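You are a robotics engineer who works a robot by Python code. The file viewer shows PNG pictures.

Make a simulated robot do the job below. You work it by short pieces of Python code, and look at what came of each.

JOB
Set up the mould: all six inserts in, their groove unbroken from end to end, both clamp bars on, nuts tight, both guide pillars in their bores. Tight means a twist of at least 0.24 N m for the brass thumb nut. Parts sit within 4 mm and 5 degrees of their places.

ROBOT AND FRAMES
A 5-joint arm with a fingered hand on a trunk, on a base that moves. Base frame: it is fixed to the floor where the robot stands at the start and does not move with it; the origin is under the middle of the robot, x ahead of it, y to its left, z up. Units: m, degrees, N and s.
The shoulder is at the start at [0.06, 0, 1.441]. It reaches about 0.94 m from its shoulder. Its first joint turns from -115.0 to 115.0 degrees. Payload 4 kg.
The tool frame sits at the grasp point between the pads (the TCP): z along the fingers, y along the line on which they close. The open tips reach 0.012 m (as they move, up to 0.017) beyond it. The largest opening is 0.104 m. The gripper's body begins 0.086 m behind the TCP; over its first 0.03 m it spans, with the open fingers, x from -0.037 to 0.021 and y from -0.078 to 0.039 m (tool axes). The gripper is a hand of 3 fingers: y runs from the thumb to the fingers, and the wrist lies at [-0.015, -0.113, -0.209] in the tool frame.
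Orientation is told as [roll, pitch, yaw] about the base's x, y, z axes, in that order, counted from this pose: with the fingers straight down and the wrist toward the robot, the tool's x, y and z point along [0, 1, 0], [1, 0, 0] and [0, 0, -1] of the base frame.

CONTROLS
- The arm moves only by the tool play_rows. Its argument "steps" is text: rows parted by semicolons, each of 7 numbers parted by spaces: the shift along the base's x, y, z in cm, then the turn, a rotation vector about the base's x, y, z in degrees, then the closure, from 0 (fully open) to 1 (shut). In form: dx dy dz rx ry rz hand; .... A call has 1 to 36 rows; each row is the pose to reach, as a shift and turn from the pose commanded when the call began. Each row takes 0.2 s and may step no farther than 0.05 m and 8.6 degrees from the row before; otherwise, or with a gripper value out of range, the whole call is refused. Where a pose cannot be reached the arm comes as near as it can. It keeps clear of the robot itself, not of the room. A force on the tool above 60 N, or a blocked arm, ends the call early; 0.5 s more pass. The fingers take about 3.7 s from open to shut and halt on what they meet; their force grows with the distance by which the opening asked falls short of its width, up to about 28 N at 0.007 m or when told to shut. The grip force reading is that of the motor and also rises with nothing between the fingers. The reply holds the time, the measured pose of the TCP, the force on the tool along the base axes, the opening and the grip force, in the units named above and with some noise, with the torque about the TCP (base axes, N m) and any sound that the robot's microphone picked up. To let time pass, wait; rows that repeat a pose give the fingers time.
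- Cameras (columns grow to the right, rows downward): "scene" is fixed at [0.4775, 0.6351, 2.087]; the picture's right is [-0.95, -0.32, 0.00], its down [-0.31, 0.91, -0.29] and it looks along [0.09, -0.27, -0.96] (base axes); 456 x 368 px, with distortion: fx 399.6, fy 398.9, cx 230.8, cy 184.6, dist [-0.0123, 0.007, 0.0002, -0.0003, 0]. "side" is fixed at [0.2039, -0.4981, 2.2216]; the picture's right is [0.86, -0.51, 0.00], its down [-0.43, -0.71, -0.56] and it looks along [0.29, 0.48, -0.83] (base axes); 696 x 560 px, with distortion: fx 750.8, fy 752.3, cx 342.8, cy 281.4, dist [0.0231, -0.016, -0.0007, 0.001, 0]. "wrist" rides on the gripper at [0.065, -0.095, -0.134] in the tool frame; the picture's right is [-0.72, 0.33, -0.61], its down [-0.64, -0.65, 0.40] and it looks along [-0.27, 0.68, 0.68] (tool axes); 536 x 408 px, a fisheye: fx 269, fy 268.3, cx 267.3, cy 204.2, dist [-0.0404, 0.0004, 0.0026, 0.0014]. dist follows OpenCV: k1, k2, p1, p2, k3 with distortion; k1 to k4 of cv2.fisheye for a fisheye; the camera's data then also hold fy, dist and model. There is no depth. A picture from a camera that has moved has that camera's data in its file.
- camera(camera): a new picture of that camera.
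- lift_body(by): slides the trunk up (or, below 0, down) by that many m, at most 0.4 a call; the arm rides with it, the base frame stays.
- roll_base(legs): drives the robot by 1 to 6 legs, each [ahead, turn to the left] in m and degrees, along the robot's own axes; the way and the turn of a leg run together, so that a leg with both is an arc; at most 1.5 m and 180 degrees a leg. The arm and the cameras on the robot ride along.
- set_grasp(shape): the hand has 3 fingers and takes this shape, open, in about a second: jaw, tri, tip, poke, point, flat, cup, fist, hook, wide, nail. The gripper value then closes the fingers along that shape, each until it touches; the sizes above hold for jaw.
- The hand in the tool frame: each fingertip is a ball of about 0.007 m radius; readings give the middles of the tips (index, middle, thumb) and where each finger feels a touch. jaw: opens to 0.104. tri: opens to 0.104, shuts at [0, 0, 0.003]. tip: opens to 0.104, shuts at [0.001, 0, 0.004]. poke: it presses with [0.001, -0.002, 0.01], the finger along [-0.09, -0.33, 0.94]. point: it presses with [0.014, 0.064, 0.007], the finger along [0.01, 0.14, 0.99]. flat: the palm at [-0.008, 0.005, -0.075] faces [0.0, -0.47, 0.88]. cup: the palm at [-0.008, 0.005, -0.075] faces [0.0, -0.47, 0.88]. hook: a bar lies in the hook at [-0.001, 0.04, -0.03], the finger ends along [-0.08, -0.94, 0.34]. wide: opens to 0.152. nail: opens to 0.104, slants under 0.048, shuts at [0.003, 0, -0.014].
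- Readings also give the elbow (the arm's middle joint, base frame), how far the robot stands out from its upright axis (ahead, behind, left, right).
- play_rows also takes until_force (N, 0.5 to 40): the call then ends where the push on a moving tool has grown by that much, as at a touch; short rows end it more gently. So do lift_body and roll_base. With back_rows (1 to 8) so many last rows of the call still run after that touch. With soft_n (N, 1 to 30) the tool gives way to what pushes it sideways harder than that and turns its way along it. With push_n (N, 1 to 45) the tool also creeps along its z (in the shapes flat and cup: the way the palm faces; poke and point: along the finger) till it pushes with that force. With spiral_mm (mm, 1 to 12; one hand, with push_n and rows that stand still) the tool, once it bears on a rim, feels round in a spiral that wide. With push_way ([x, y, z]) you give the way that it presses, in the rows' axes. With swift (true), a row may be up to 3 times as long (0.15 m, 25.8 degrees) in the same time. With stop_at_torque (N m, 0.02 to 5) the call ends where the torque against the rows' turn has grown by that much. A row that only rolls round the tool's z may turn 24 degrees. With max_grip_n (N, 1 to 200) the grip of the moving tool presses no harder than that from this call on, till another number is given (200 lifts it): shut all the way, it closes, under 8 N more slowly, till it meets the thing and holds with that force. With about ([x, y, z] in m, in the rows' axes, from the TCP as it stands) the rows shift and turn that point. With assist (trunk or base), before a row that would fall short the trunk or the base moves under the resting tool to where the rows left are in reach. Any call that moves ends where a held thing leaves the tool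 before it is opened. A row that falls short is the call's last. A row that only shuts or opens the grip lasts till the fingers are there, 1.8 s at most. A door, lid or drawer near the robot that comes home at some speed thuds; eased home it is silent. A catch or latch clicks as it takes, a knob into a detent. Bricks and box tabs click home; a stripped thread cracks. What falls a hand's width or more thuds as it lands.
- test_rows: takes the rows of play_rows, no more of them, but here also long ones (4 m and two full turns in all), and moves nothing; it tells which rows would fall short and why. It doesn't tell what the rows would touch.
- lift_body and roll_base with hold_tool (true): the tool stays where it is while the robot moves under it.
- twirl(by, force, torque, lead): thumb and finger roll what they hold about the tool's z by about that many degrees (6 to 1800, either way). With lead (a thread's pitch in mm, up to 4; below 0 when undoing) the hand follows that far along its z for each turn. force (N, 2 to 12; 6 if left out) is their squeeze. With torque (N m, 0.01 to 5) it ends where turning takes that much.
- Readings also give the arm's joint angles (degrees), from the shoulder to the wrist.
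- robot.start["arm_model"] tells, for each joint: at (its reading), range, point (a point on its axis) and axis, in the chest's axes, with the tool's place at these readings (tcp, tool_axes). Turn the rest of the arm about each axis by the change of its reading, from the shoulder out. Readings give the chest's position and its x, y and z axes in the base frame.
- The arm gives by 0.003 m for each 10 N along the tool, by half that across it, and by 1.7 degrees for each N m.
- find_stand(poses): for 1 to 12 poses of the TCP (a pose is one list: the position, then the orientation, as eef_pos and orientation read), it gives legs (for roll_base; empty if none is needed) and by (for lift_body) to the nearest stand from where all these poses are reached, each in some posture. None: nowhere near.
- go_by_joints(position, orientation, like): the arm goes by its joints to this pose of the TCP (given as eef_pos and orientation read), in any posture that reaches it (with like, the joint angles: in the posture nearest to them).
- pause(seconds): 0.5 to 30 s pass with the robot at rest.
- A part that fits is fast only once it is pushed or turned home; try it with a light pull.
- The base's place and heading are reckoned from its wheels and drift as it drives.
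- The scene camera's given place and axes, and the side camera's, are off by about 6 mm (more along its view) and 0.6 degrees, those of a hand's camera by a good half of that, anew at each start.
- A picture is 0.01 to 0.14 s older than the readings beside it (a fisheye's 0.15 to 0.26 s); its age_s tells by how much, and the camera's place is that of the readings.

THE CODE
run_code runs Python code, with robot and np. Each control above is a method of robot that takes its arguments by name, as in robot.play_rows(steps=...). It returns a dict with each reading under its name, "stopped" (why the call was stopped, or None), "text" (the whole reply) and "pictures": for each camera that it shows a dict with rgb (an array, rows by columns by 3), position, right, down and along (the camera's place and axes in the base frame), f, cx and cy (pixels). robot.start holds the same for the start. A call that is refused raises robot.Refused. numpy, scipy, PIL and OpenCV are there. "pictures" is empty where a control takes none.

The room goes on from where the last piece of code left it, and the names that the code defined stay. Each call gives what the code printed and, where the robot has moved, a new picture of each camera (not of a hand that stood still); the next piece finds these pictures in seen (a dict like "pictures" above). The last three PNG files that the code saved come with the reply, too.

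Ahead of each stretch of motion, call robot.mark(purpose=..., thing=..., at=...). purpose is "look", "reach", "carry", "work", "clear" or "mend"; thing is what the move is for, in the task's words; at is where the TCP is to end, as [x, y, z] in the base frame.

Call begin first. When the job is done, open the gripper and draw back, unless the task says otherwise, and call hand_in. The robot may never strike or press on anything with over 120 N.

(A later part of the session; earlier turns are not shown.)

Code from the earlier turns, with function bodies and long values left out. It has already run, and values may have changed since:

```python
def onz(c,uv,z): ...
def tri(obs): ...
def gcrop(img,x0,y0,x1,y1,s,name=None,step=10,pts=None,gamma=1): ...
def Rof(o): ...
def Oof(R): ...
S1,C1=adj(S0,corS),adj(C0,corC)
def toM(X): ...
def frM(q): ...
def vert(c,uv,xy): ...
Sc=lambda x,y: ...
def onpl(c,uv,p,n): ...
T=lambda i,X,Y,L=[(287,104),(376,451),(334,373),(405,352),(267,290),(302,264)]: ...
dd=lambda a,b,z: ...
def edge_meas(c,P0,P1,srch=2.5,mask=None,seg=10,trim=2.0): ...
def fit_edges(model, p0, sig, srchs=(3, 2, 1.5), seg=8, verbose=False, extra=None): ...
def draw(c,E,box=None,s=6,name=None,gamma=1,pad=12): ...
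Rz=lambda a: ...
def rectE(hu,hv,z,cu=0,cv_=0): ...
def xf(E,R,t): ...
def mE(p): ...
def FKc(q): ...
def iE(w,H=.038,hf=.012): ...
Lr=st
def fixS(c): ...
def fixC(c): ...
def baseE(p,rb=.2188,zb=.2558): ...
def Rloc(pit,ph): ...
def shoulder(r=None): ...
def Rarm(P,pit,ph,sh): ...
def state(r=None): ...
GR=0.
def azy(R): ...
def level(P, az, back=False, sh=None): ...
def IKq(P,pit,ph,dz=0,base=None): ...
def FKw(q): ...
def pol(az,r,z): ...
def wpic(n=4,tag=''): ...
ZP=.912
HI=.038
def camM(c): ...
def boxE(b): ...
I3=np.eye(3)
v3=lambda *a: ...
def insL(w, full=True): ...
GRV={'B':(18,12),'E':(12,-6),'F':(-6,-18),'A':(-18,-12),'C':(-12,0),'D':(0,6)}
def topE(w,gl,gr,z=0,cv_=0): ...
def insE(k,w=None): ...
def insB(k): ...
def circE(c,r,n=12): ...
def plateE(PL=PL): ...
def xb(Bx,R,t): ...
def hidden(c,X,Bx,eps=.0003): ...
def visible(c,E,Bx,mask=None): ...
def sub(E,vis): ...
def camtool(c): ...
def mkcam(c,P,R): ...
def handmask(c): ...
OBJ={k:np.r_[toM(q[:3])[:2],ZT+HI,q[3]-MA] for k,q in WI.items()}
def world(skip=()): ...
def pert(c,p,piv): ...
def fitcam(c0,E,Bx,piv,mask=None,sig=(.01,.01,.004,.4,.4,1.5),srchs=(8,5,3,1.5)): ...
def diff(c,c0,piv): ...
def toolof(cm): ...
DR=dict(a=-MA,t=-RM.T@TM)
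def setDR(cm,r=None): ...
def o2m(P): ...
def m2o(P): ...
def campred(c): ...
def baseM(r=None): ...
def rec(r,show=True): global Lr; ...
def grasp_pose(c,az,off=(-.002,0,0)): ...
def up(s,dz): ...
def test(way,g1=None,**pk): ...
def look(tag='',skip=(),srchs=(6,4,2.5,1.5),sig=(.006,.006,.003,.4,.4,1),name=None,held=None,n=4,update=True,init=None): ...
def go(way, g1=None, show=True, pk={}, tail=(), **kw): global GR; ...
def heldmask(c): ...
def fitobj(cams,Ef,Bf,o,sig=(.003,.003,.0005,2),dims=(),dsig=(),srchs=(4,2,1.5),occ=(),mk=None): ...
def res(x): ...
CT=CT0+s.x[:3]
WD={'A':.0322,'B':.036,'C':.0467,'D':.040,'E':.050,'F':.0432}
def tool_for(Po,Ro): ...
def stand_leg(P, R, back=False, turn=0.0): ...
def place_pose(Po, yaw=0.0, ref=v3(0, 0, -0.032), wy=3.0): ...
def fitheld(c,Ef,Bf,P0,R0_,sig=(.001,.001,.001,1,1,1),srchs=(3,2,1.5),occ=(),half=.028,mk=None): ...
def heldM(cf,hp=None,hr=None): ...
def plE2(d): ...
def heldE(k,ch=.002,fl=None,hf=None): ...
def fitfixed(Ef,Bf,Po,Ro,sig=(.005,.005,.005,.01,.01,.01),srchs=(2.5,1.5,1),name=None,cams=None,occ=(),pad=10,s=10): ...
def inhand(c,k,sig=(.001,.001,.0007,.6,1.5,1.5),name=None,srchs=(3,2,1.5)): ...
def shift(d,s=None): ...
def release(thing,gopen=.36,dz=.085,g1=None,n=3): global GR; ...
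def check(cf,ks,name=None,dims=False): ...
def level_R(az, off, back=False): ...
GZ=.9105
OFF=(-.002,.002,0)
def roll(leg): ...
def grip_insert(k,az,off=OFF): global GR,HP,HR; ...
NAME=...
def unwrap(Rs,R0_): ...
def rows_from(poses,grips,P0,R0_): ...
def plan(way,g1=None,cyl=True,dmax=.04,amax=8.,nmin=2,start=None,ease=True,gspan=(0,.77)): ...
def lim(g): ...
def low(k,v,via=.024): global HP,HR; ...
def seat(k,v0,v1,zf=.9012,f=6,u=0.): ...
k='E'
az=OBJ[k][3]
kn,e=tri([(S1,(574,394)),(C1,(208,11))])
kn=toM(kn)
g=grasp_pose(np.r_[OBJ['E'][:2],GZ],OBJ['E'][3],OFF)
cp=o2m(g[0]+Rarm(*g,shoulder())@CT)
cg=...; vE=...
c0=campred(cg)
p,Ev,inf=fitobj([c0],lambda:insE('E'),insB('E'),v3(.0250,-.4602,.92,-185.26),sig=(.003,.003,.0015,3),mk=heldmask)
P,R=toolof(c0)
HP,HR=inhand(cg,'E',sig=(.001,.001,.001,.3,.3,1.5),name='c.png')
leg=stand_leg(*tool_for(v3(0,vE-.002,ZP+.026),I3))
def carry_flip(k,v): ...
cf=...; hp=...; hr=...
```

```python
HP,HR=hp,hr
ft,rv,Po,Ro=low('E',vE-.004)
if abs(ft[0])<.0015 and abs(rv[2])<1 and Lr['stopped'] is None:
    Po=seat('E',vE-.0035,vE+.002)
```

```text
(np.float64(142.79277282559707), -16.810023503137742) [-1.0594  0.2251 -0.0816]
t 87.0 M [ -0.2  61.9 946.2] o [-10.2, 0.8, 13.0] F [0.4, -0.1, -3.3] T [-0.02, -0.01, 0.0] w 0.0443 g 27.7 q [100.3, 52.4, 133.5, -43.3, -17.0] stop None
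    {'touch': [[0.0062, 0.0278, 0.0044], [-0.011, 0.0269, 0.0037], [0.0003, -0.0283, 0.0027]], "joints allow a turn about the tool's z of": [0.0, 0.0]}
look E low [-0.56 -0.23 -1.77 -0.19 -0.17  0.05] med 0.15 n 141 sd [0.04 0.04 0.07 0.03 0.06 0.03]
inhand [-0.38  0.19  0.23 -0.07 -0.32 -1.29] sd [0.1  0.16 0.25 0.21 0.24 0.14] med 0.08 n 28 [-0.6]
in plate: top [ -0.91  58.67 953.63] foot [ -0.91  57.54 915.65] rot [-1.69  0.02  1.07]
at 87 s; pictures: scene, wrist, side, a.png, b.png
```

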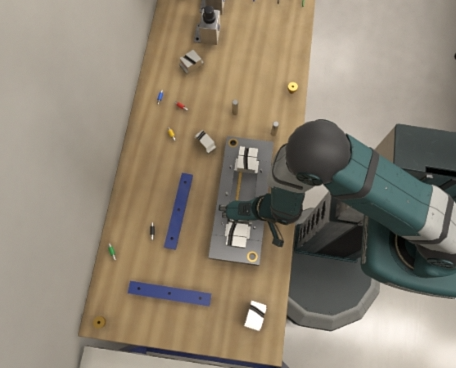

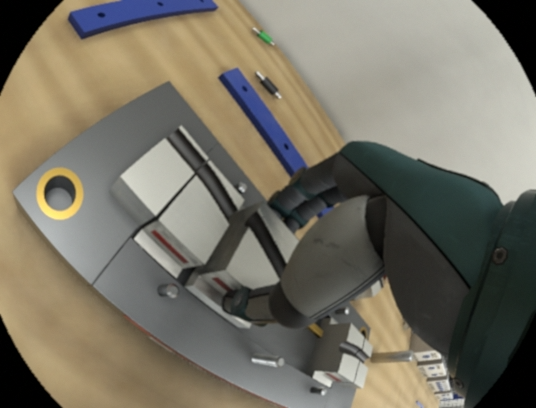

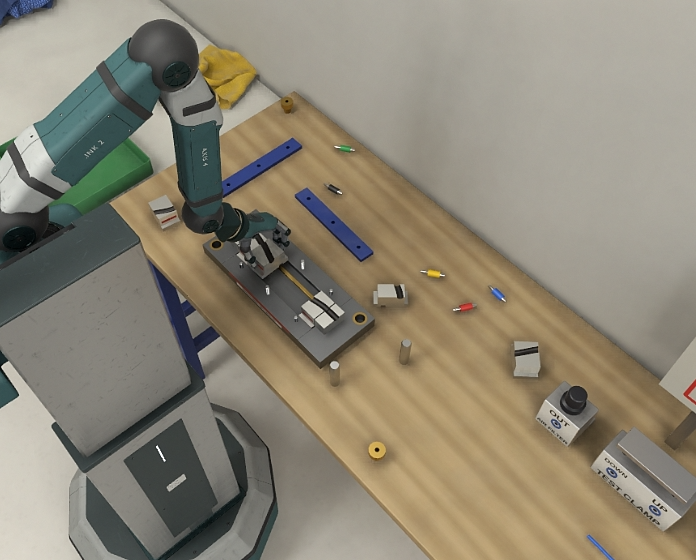

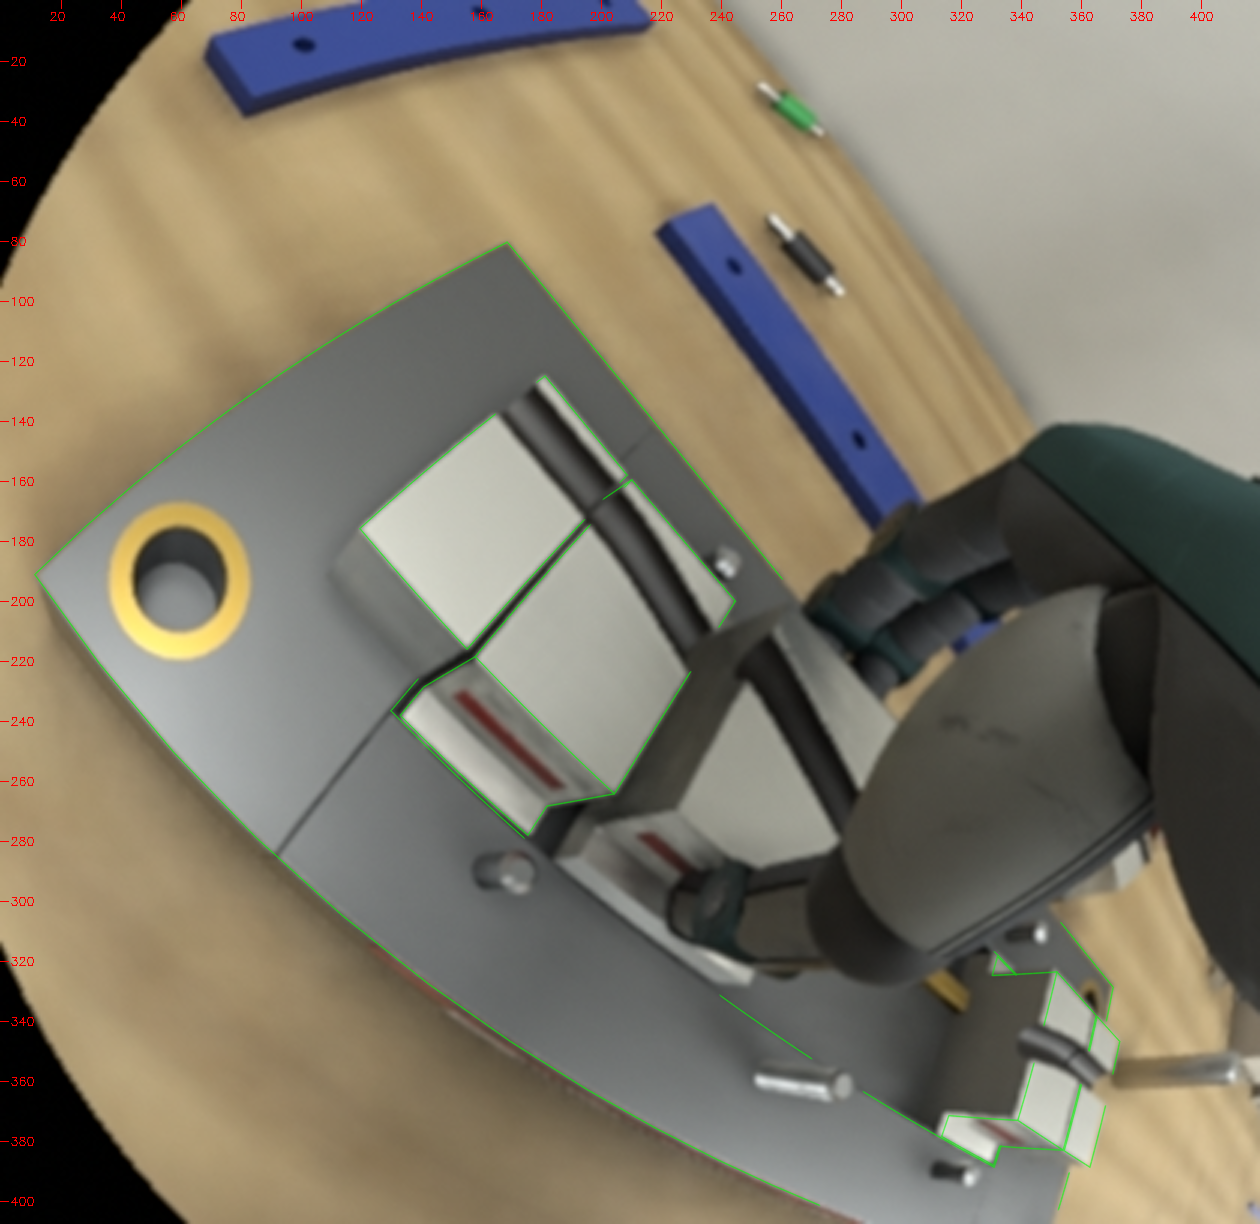

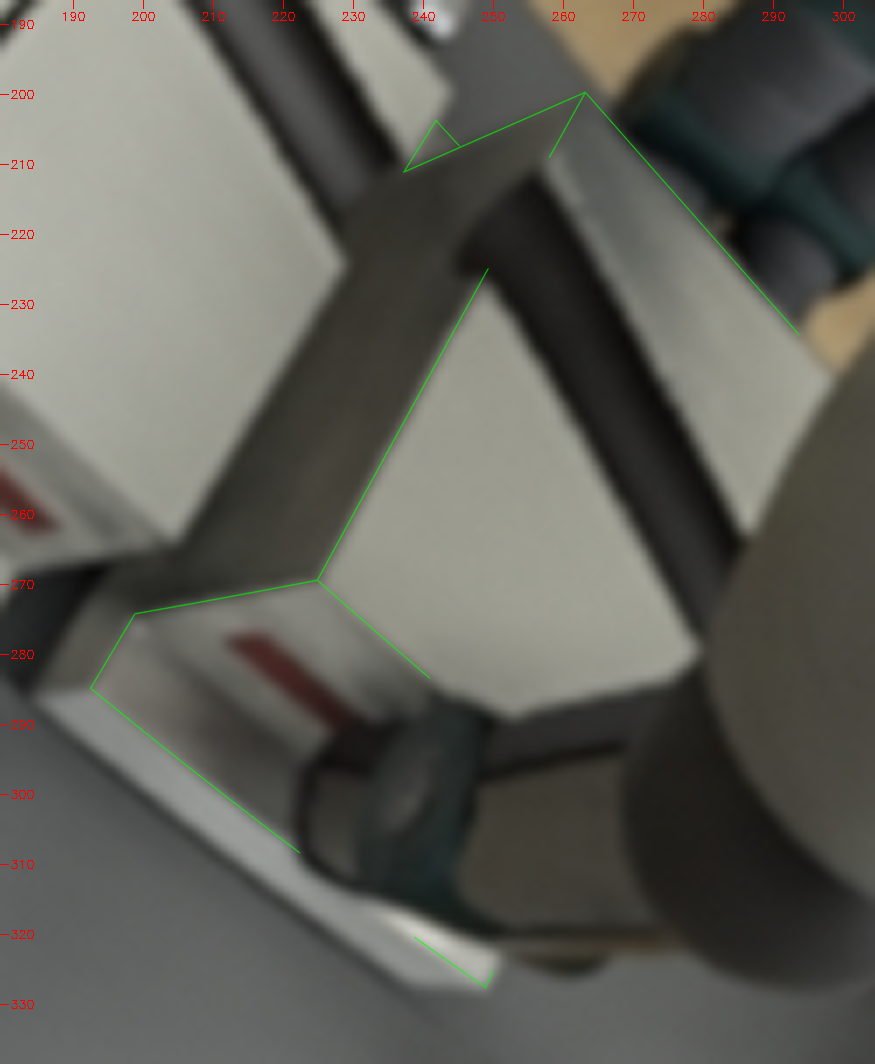

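```python
Po=seat('E',vE-.004,vE+.002)
```

```text
t 89.5 M [  0.8  68.7 930.6] o [-8.8, 0.9, 12.1] F [0.8, -2.9, -2.7] T [0.01, -0.05, -0.02] w 0.0442 g 28.3 q [99.6, 55.1, 131.9, -44.1, -15.0] stop None
    {'touch': [[0.0051, 0.0282, 0.004], [-0.011, 0.0276, 0.0044], [0.0006, -0.028, 0.0027]], "joints allow a turn about the tool's z of": [0.0, 0.0]}
look E down [-0.15 -0.9  -0.38 -0.28 -0.12  0.06] med 0.16 n 129 sd [0.04 0.05 0.07 0.03 0.06 0.03]
inhand [ 0.63 -0.25 -0.3  -0.13  3.29 -1.2 ] sd [0.19 0.18 0.33 0.23 0.41 0.29] med 0.23 n 24 [0.8]
in plate: top [  0.28  65.24 939.58] foot [  0.07  67.18 901.63] rot [2.92 0.3  1.38]
at 90 s; pictures: scene, wrist, side, a.png
```

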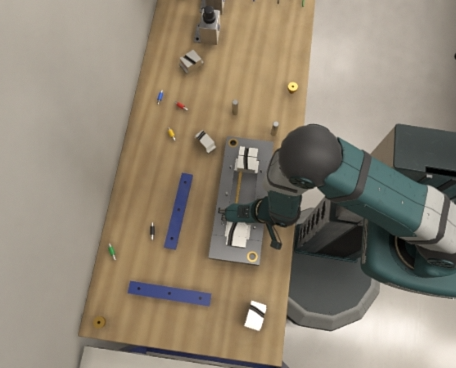

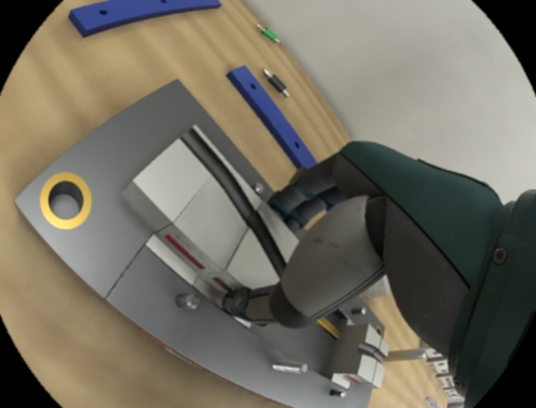

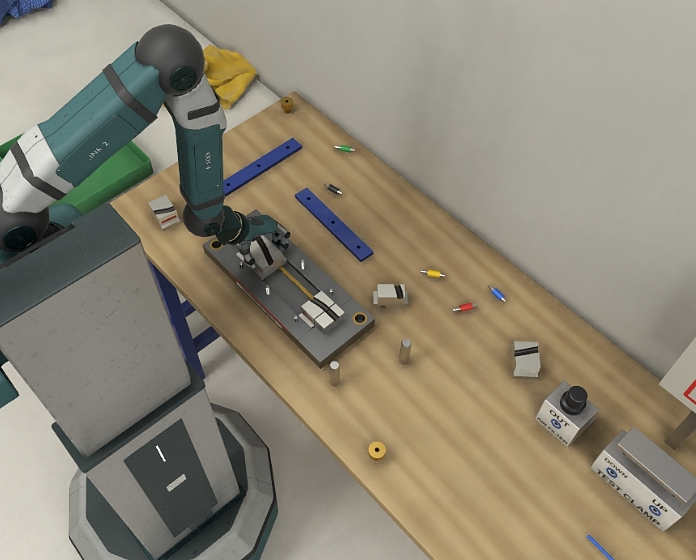

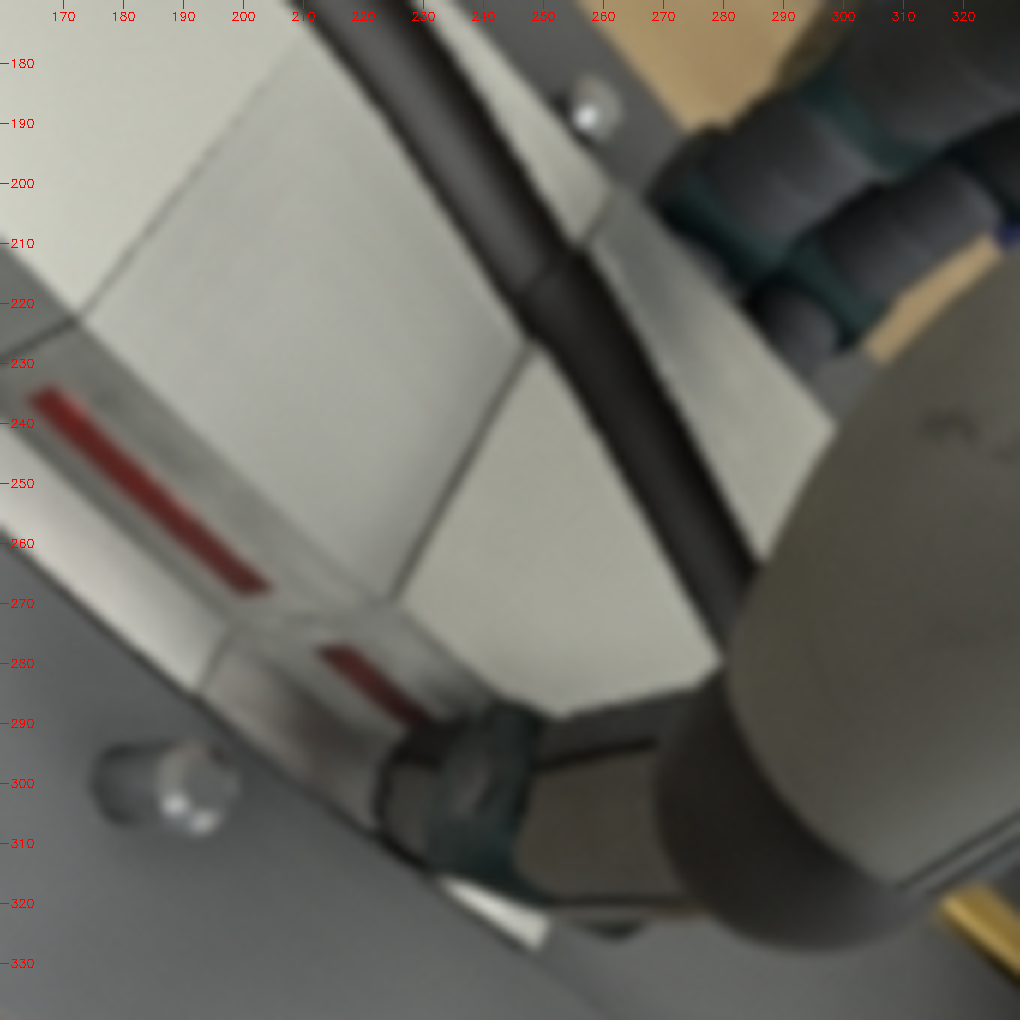

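```python
release(NAME['E'],g1=.2)
OBJ['B']=v3(.0002,.1076,ZP+.026,0); OBJ['E']=v3(0,.0646,ZP+.026,0)
cf=look('E left',skip='EFgh'); gcrop(cf['rgb'],60,150,290,370,5,'c.png')
def face(cf,k,side,z=ZP+.026):
    o=OBJ[k]; v0=o[1]+side*WD[k]/2; g=GRV[k][0 if side>0 else 1]/1000; out=[]
    for a,b in((-.028,g-.007),(g+.007,.028)):
        for t,uv,n,s in edge_meas(cf,v3(a,v0,z),v3(b,v0,z),2.5,handmask(cf) if cf['model']=='fisheye' else None,8): out.append(onz(cf,uv,z)[:2]*1000)
    print(k,side,np.round(out,1).tolist())
face(cf,'E',-1)
k='C'; az=OBJ[k][3]+180; R=level_R(az,17); P=np.r_[OBJ[k][:2],GZ]-R@OFF
leg=stand_leg(P,R)
robot.mark(purpose='reach',thing=NAME[k],at=m2o(P).tolist())
roll(leg)
g=up(grasp_pose(np.r_[OBJ[k][:2],GZ],az,OFF),.07); print(g,IKq(*g),IKq(*up(g,-.07)))
way=[(m2o([.04,-.575,1.03]),142,-20),(m2o([.19,-.475,1.025]),g[1],g[2]),g]
s,poses,_=plan(way); print(np.array([o2m(P) for P,R in poses]).round(3)); test(way); test(way+[up(g,-.07)])
```

```text
t 91.9 M [   0.4   67.1 1015.3] o [-9.0, 0.9, 12.4] F [-0.2, -0.5, -0.3] T [-0.04, 0.0, -0.02] w 0.0847 g 0.0 q [99.5, 37.9, 139.3, -34.2, -15.0] stop None
    {"joints allow a turn about the tool's z of": [0.0, 0.0]}
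look E left [-0.42  1.76  0.27 -0.2   0.11 -0.23] med 0.22 n 123 sd [0.14 0.15 0.16 0.05 0.09 0.03]
E -1 [[-20.5, 39.6], [6.9, 39.6], [14.5, 39.8], [22.1, 39.8]]
leg -0.950 turn 0.0 base [-0.429 -0.867] head 88.3 arm az 27.9 joint1 60.4 r 0.748 wrist r 0.630
t 96.8 M [ -30.  -894.6 1015.7] o [-8.8, 0.8, 12.0] F [0.0, -0.4, -0.3] T [-0.01, -0.01, -0.01] w 0.0847 g 0.0 q [99.5, 37.9, 139.3, -34.1, -15.0] stop None
base [-0.4307 -0.876  88.2864]
(array([ 0.8738, -0.0785,  0.9778]), np.float64(141.12398833275248), np.float64(-20.851463677731346)) (array([ 59.9569,  75.5038,  53.9519,  11.6683, -20.8515]), np.float64(5.056818020810831e-13)) (array([ 59.9576,  86.511 ,  43.8317,  10.7813, -20.8515]), np.float64(2.264056437451383e-09))
[[-0.026 -0.876  1.017]
 [-0.02  -0.838  1.019]
 [-0.014 -0.8    1.022]
 [-0.009 -0.763  1.024]
 [-0.004 -0.725  1.025]
 [ 0.002 -0.687  1.027]
 [ 0.008 -0.649  1.028]
 [ 0.018 -0.612  1.029]
 [ 0.036 -0.579  1.03 ]
 [ 0.066 -0.555  1.03 ]
 [ 0.097 -0.533  1.029]
 [ 0.129 -0.512  1.028]
 [ 0.162 -0.492  1.027]
 [ 0.194 -0.473  1.024]
 [ 0.22  -0.461  0.999]
 [ 0.231 -0.458  0.984]
 [ 0.233 -0.457  0.98 ]
 [ 0.234 -0.457  0.98 ]
 [ 0.234 -0.457  0.98 ]]
at 97 s; pictures: scene, wrist, side, c.png
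```

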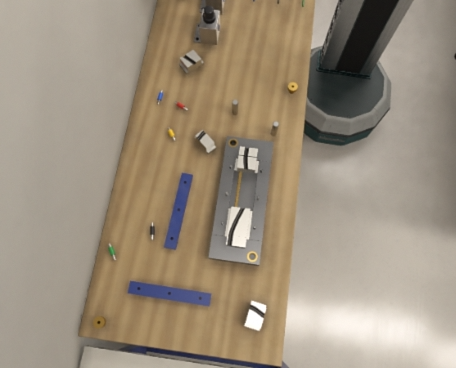

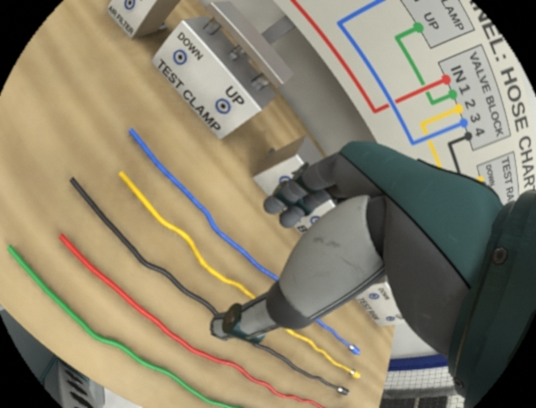

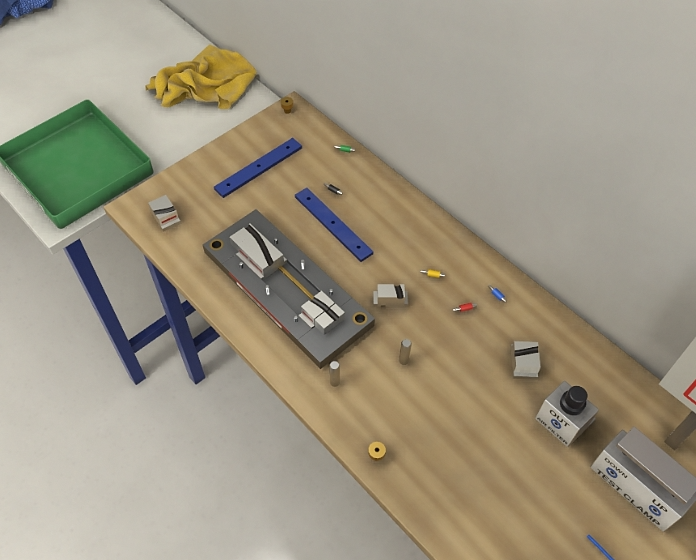

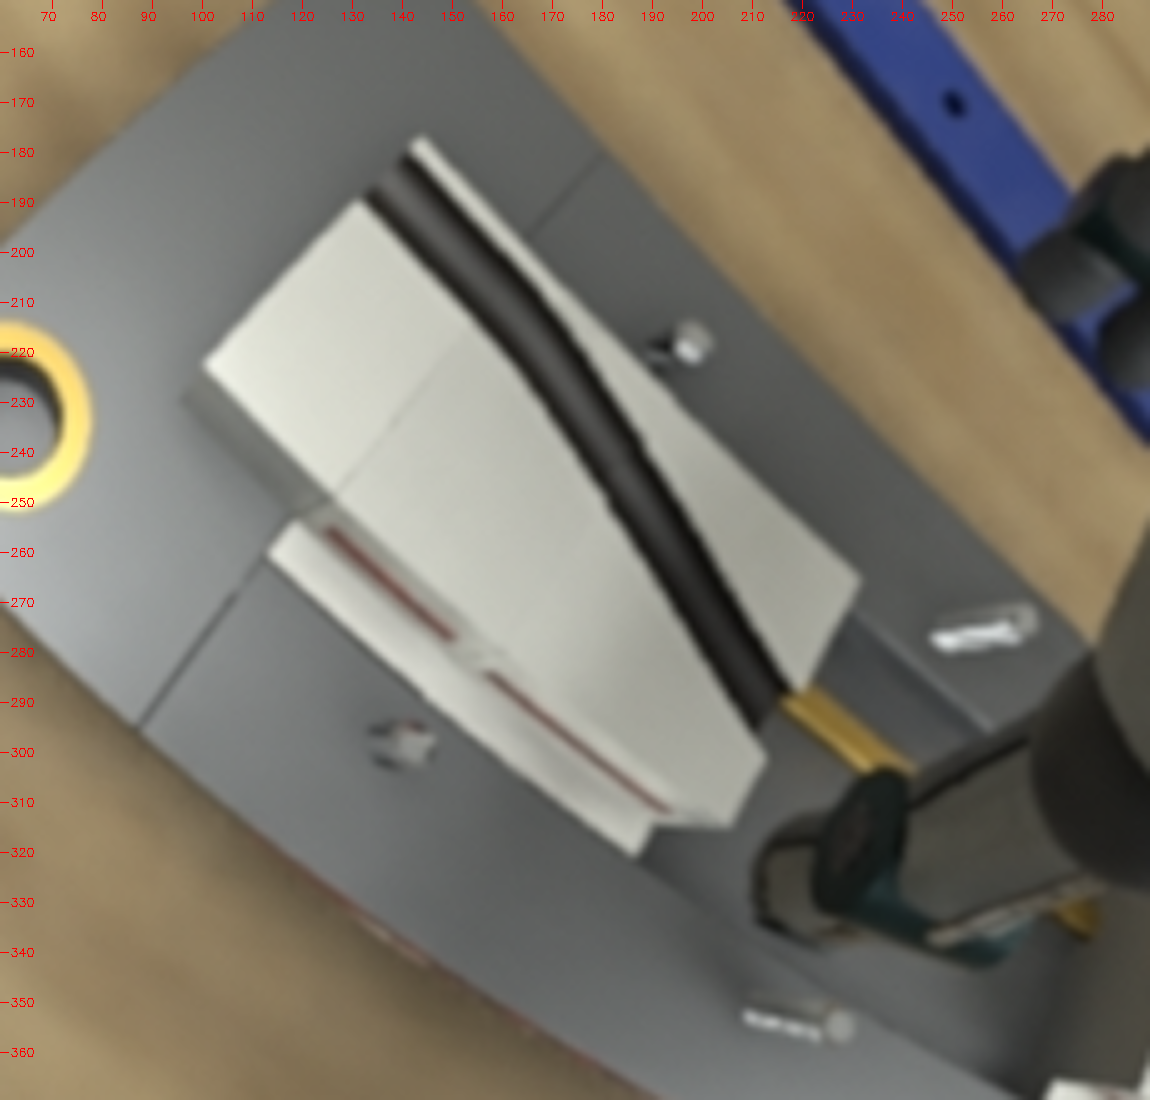

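```python
go(way); cf=look('C pre',sig=(.01,.01,.002,.2,.2,.7),srchs=(9,6,3,1.5),name='a.png'); check(cf,'C','b.png',True); print(DR,baseM())
```

```text
t 100.7 M [ 234.9 -455.4  979.7] o [-12.9, 0.3, 56.8] F [0.0, 0.9, -0.8] T [-0.02, -0.03, 0.04] w 0.0848 g 0.0 q [59.4, 75.8, 53.0, 12.5, -21.0] stop None
    {"joints allow a turn about the tool's z of": [0.0, 0.0]}
look C pre [-1.88 -0.17 -0.    0.2  -0.03  0.43] med 0.09 n 29 sd [0.27 0.16 0.32 0.11 0.17 0.11]
C [ 236.8  -457.15  919.69 -135.16   46.99] sd [0.23 0.07 0.33 0.15 0.17] med 0.03
{'a': np.float64(-11.188254442631647), 't': array([-0.6101, -0.2108,  0.0022])} [-0.4295 -0.8806 88.7117]
at 101 s; pictures: scene, wrist, side, a.png, b.png
```

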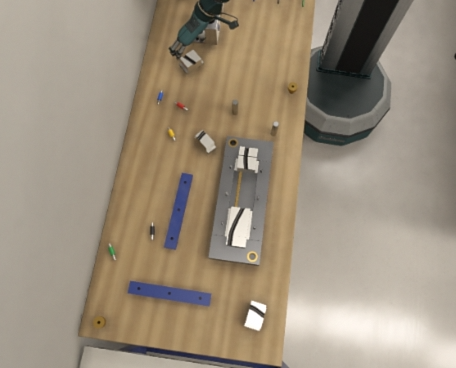

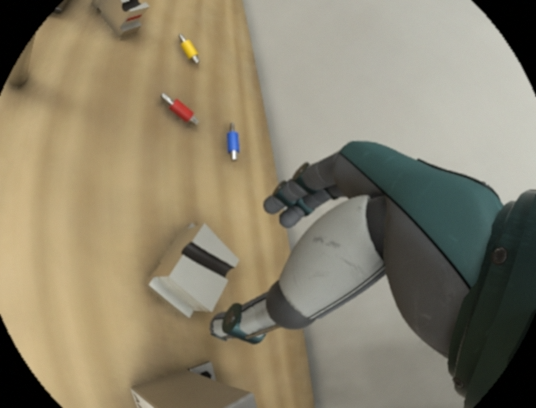

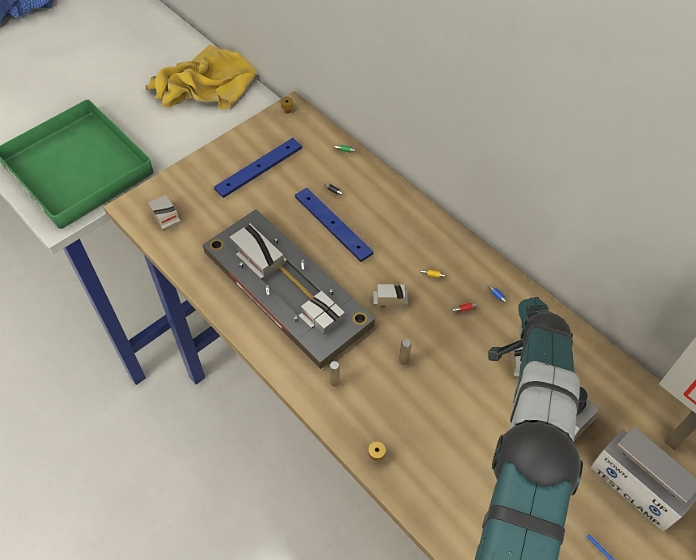

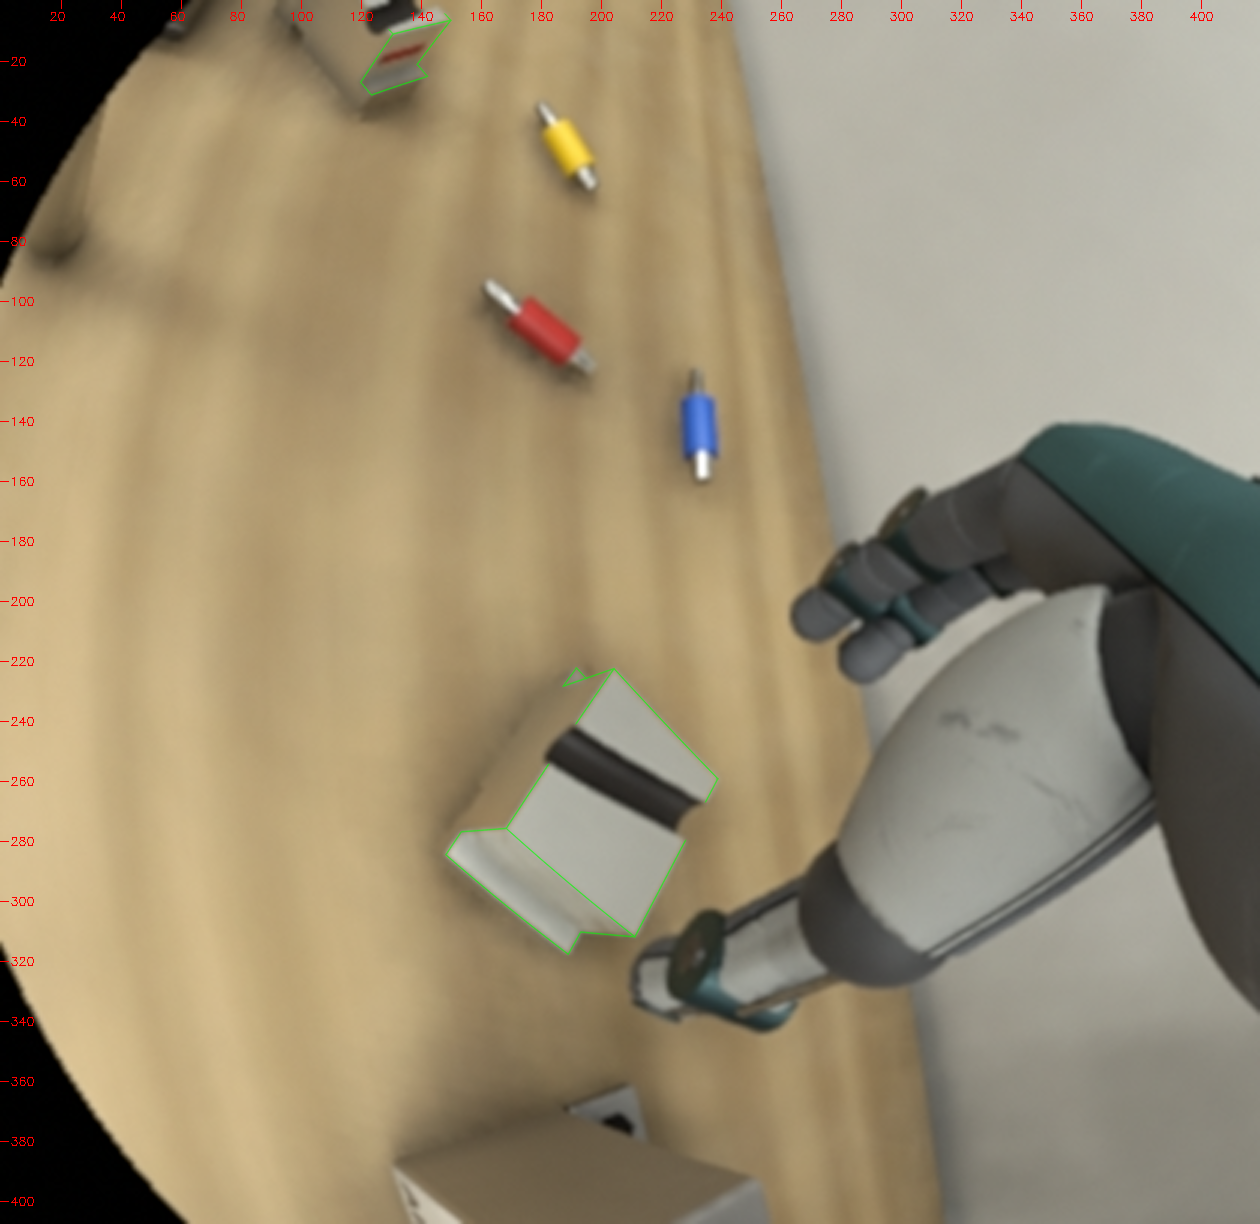

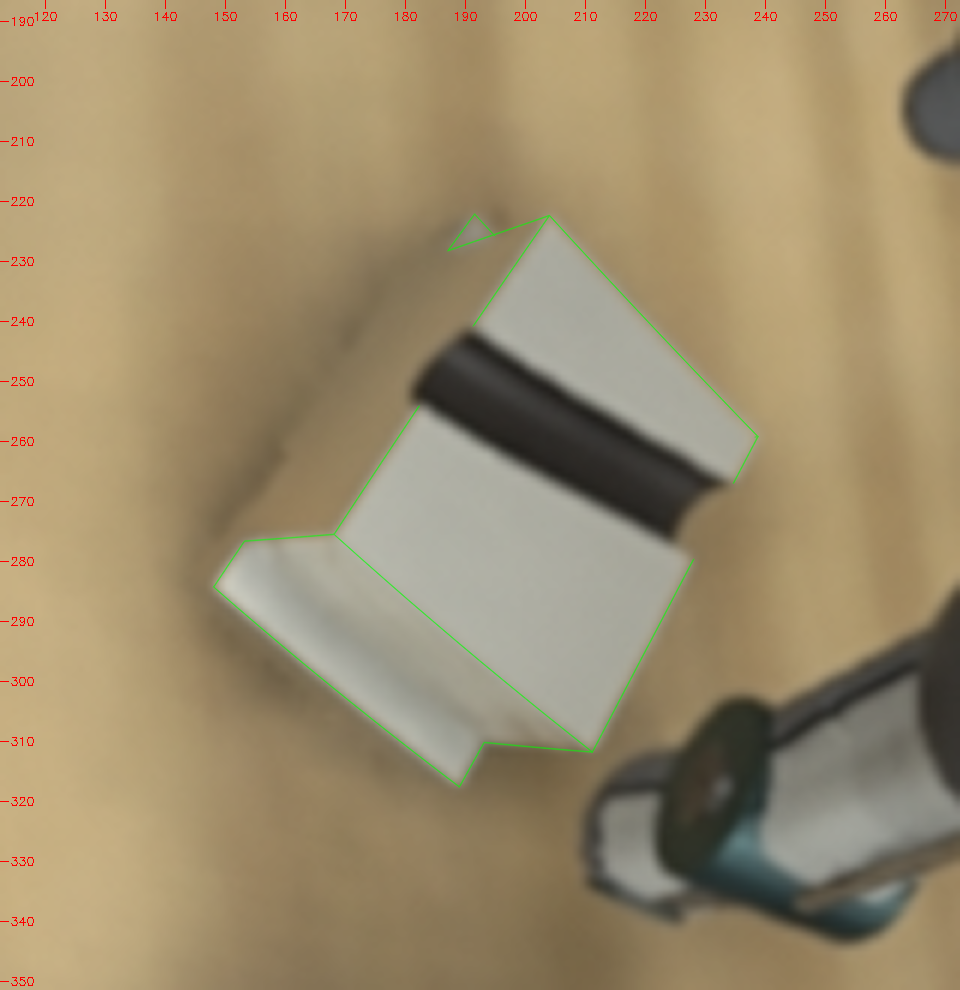

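```python
WD.update(C=.0468,A=.0324); OFF=(-.002,.0005,0)
def grip_insert(k,az,off=None):
    global HP,HR,GR
    g=grasp_pose(np.r_[OBJ[k][:2],GZ+.0005],az,off or OFF); print('grasp',g[1:])
    robot.mark(purpose='reach',thing=NAME[k],at=g[0].tolist())
    go([up(g,.03),g],.27,pk=dict(dmax=.018,ease=False,gspan=(.6,1)))
    assert Lr['stopped'] is None and np.linalg.norm(Lr['force'])<4 and not Lr.get('touch')
    rec(robot.play_rows(steps='0 0 0 0 0 0 1')); GR=1.
    cg=campred(wpic(tag=k+' closed'))
    p,Ev,inf=fitobj([cg],lambda:insE(k),insB(k),OBJ[k],sig=(.003,.003,.0015,3),mk=heldmask); print(p,inf['med'])
    P,R=toolof(cg); HP,HR=R.T@(p[:3]-P),R.T@Rz(p[3]); HP,HR=inhand(cg,k,sig=(.001,.001,.001,.3,.3,1.5),name='c.png')
    print(HP,'touch in part',((np.array(Lr['touch'])-HP)@HR*1000).round(1).tolist()); OBJ.pop(k); return cg
def lift_for(k,v):
    assert .043<Lr['gripper_width']<.05 and Lr['grasp_force']>20
    robot.mark(purpose='carry',thing=NAME[k],at=m2o(tool_for(v3(0,v,ZP+.026),I3)[0]).tolist())
    go([up(state(),.115)],pk=dict(dmax=.03,ease=False)); assert Lr['stopped'] is None and Lr['gripper_width']>.04
cg=grip_insert('C',OBJ['C'][3]+180)
vC=-.1047+.02+WD['C']/2
lift_for('C',vC)
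leg=stand_leg(*tool_for(v3(0,vC+.002,ZP+.026),I3))
roll([leg[0]+.006,0]); cf,hp,hr=carry_flip('C',vC+.010)
```

```text
grasp (np.float64(141.20587764598594), np.float64(-20.405758322124427))
t 102.4 M [ 234.1 -456.5  910.8] o [-12.3, -0.2, 55.8] F [0.6, 0.1, 0.1] T [0.0, 0.0, 0.03] w 0.0752 g 0.0 q [59.6, 86.6, 43.2, 11.2, -19.8] stop None
    {"joints allow a turn about the tool's z of": [0.0, 0.0]}
t 104.7 M [ 232.6 -458.1  910.9] o [-12.4, -0.1, 55.9] F [-0.2, 1.0, -0.2] T [-0.01, 0.05, -0.01] w 0.0451 g 28.0 q [59.7, 86.6, 43.2, 11.4, -20.1] stop None
    {'mean force': [0.03, 0.3, -0.16], 'touch': [[0.0067, 0.0282, 0.0042], [-0.0123, 0.0279, 0.005], [0.0, -0.0277, 0.0026]], "joints allow a turn about the tool's z of": [0.0, 0.0]}
[   0.2366   -0.458     0.9174 -135.5036] 0.1632110111405819
inhand [ 0.94 -3.05 -2.69 -0.16  0.17 -0.22] sd [0.13 0.19 0.3  0.18 0.24 0.21] med 0.09 n 27 [-0.6]
[-0.0032 -0.0001 -0.0084] touch in part [[-28.3, -6.9, -14.5], [-28.0, 11.9, -11.1], [27.6, -0.7, -11.5]]
t 106.1 M [ 233.6 -455.7 1025.7] o [-12.4, -0.2, 55.9] F [1.2, 0.4, -3.2] T [-0.03, 0.02, -0.01] w 0.0445 g 27.8 q [59.6, 70.0, 56.7, 14.4, -20.0] stop None
    {'touch': [[0.0059, 0.0281, 0.0043], [-0.0121, 0.0269, 0.0047], [-0.0002, -0.0292, 0.0036]], "joints allow a turn about the tool's z of": [0.0, 0.0]}
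leg 0.880 turn 0.0 base [-0.41  -0.001] head 88.7 arm az -16.1 joint1 104.9 r 0.425 wrist r 0.543
t 110.7 M [ 270.5  406.4 1025.8] o [-12.4, 0.0, 55.0] F [0.5, -0.2, -3.1] T [0.02, 0.03, 0.01] w 0.0444 g 27.8 q [59.6, 69.9, 56.7, 14.5, -20.0] stop None
    {'touch': [[0.0062, 0.0281, 0.0033], [-0.0116, 0.0285, 0.004], [-0.0005, -0.0285, 0.0029]]}
base [-0.3958 -0.0098 87.3117]
(array([0.5677, 0.2742, 0.9819]), np.float64(218.73906382014027), 162.19269527874522) [-1.5291  0.3633  0.1595]
t 118.8 M [ -1.3 -50.7 985.2] o [-11.2, -0.6, -168.5] F [-0.2, 0.2, -3.0] T [-0.05, -0.02, 0.0] w 0.0444 g 28.8 q [101.4, 59.2, 89.5, 70.2, 162.2] stop None
    {'touch': [[0.0063, 0.028, 0.0038], [-0.0115, 0.0284, 0.0039], [0.0, -0.0278, 0.0026]], "joints allow a turn about the tool's z of": [0.0, 0.0]}
look C preplace [-3.41 -2.29 -2.27  0.27 -4.14 -0.01] med 0.33 n 107 sd [0.26 0.14 0.18 0.08 0.18 0.06]
inhand [ 0.3   0.24 -0.09  0.21 -0.84  0.05] sd [0.12 0.2  0.31 0.2  0.26 0.14] med 0.10 n 27 [-0.3]
in plate: top [ -5.36 -51.93 991.85] foot [ -2.88 -52.1  953.93] rot [-0.26 -3.73  0.23]
{'a': np.float64(-11.194335543695757), 't': array([-0.6135, -0.213 , -0.0001])} [-0.3992 -0.0123 87.3057]
at 119 s; pictures: scene, wrist, side, c.png, a.png, b.png
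```

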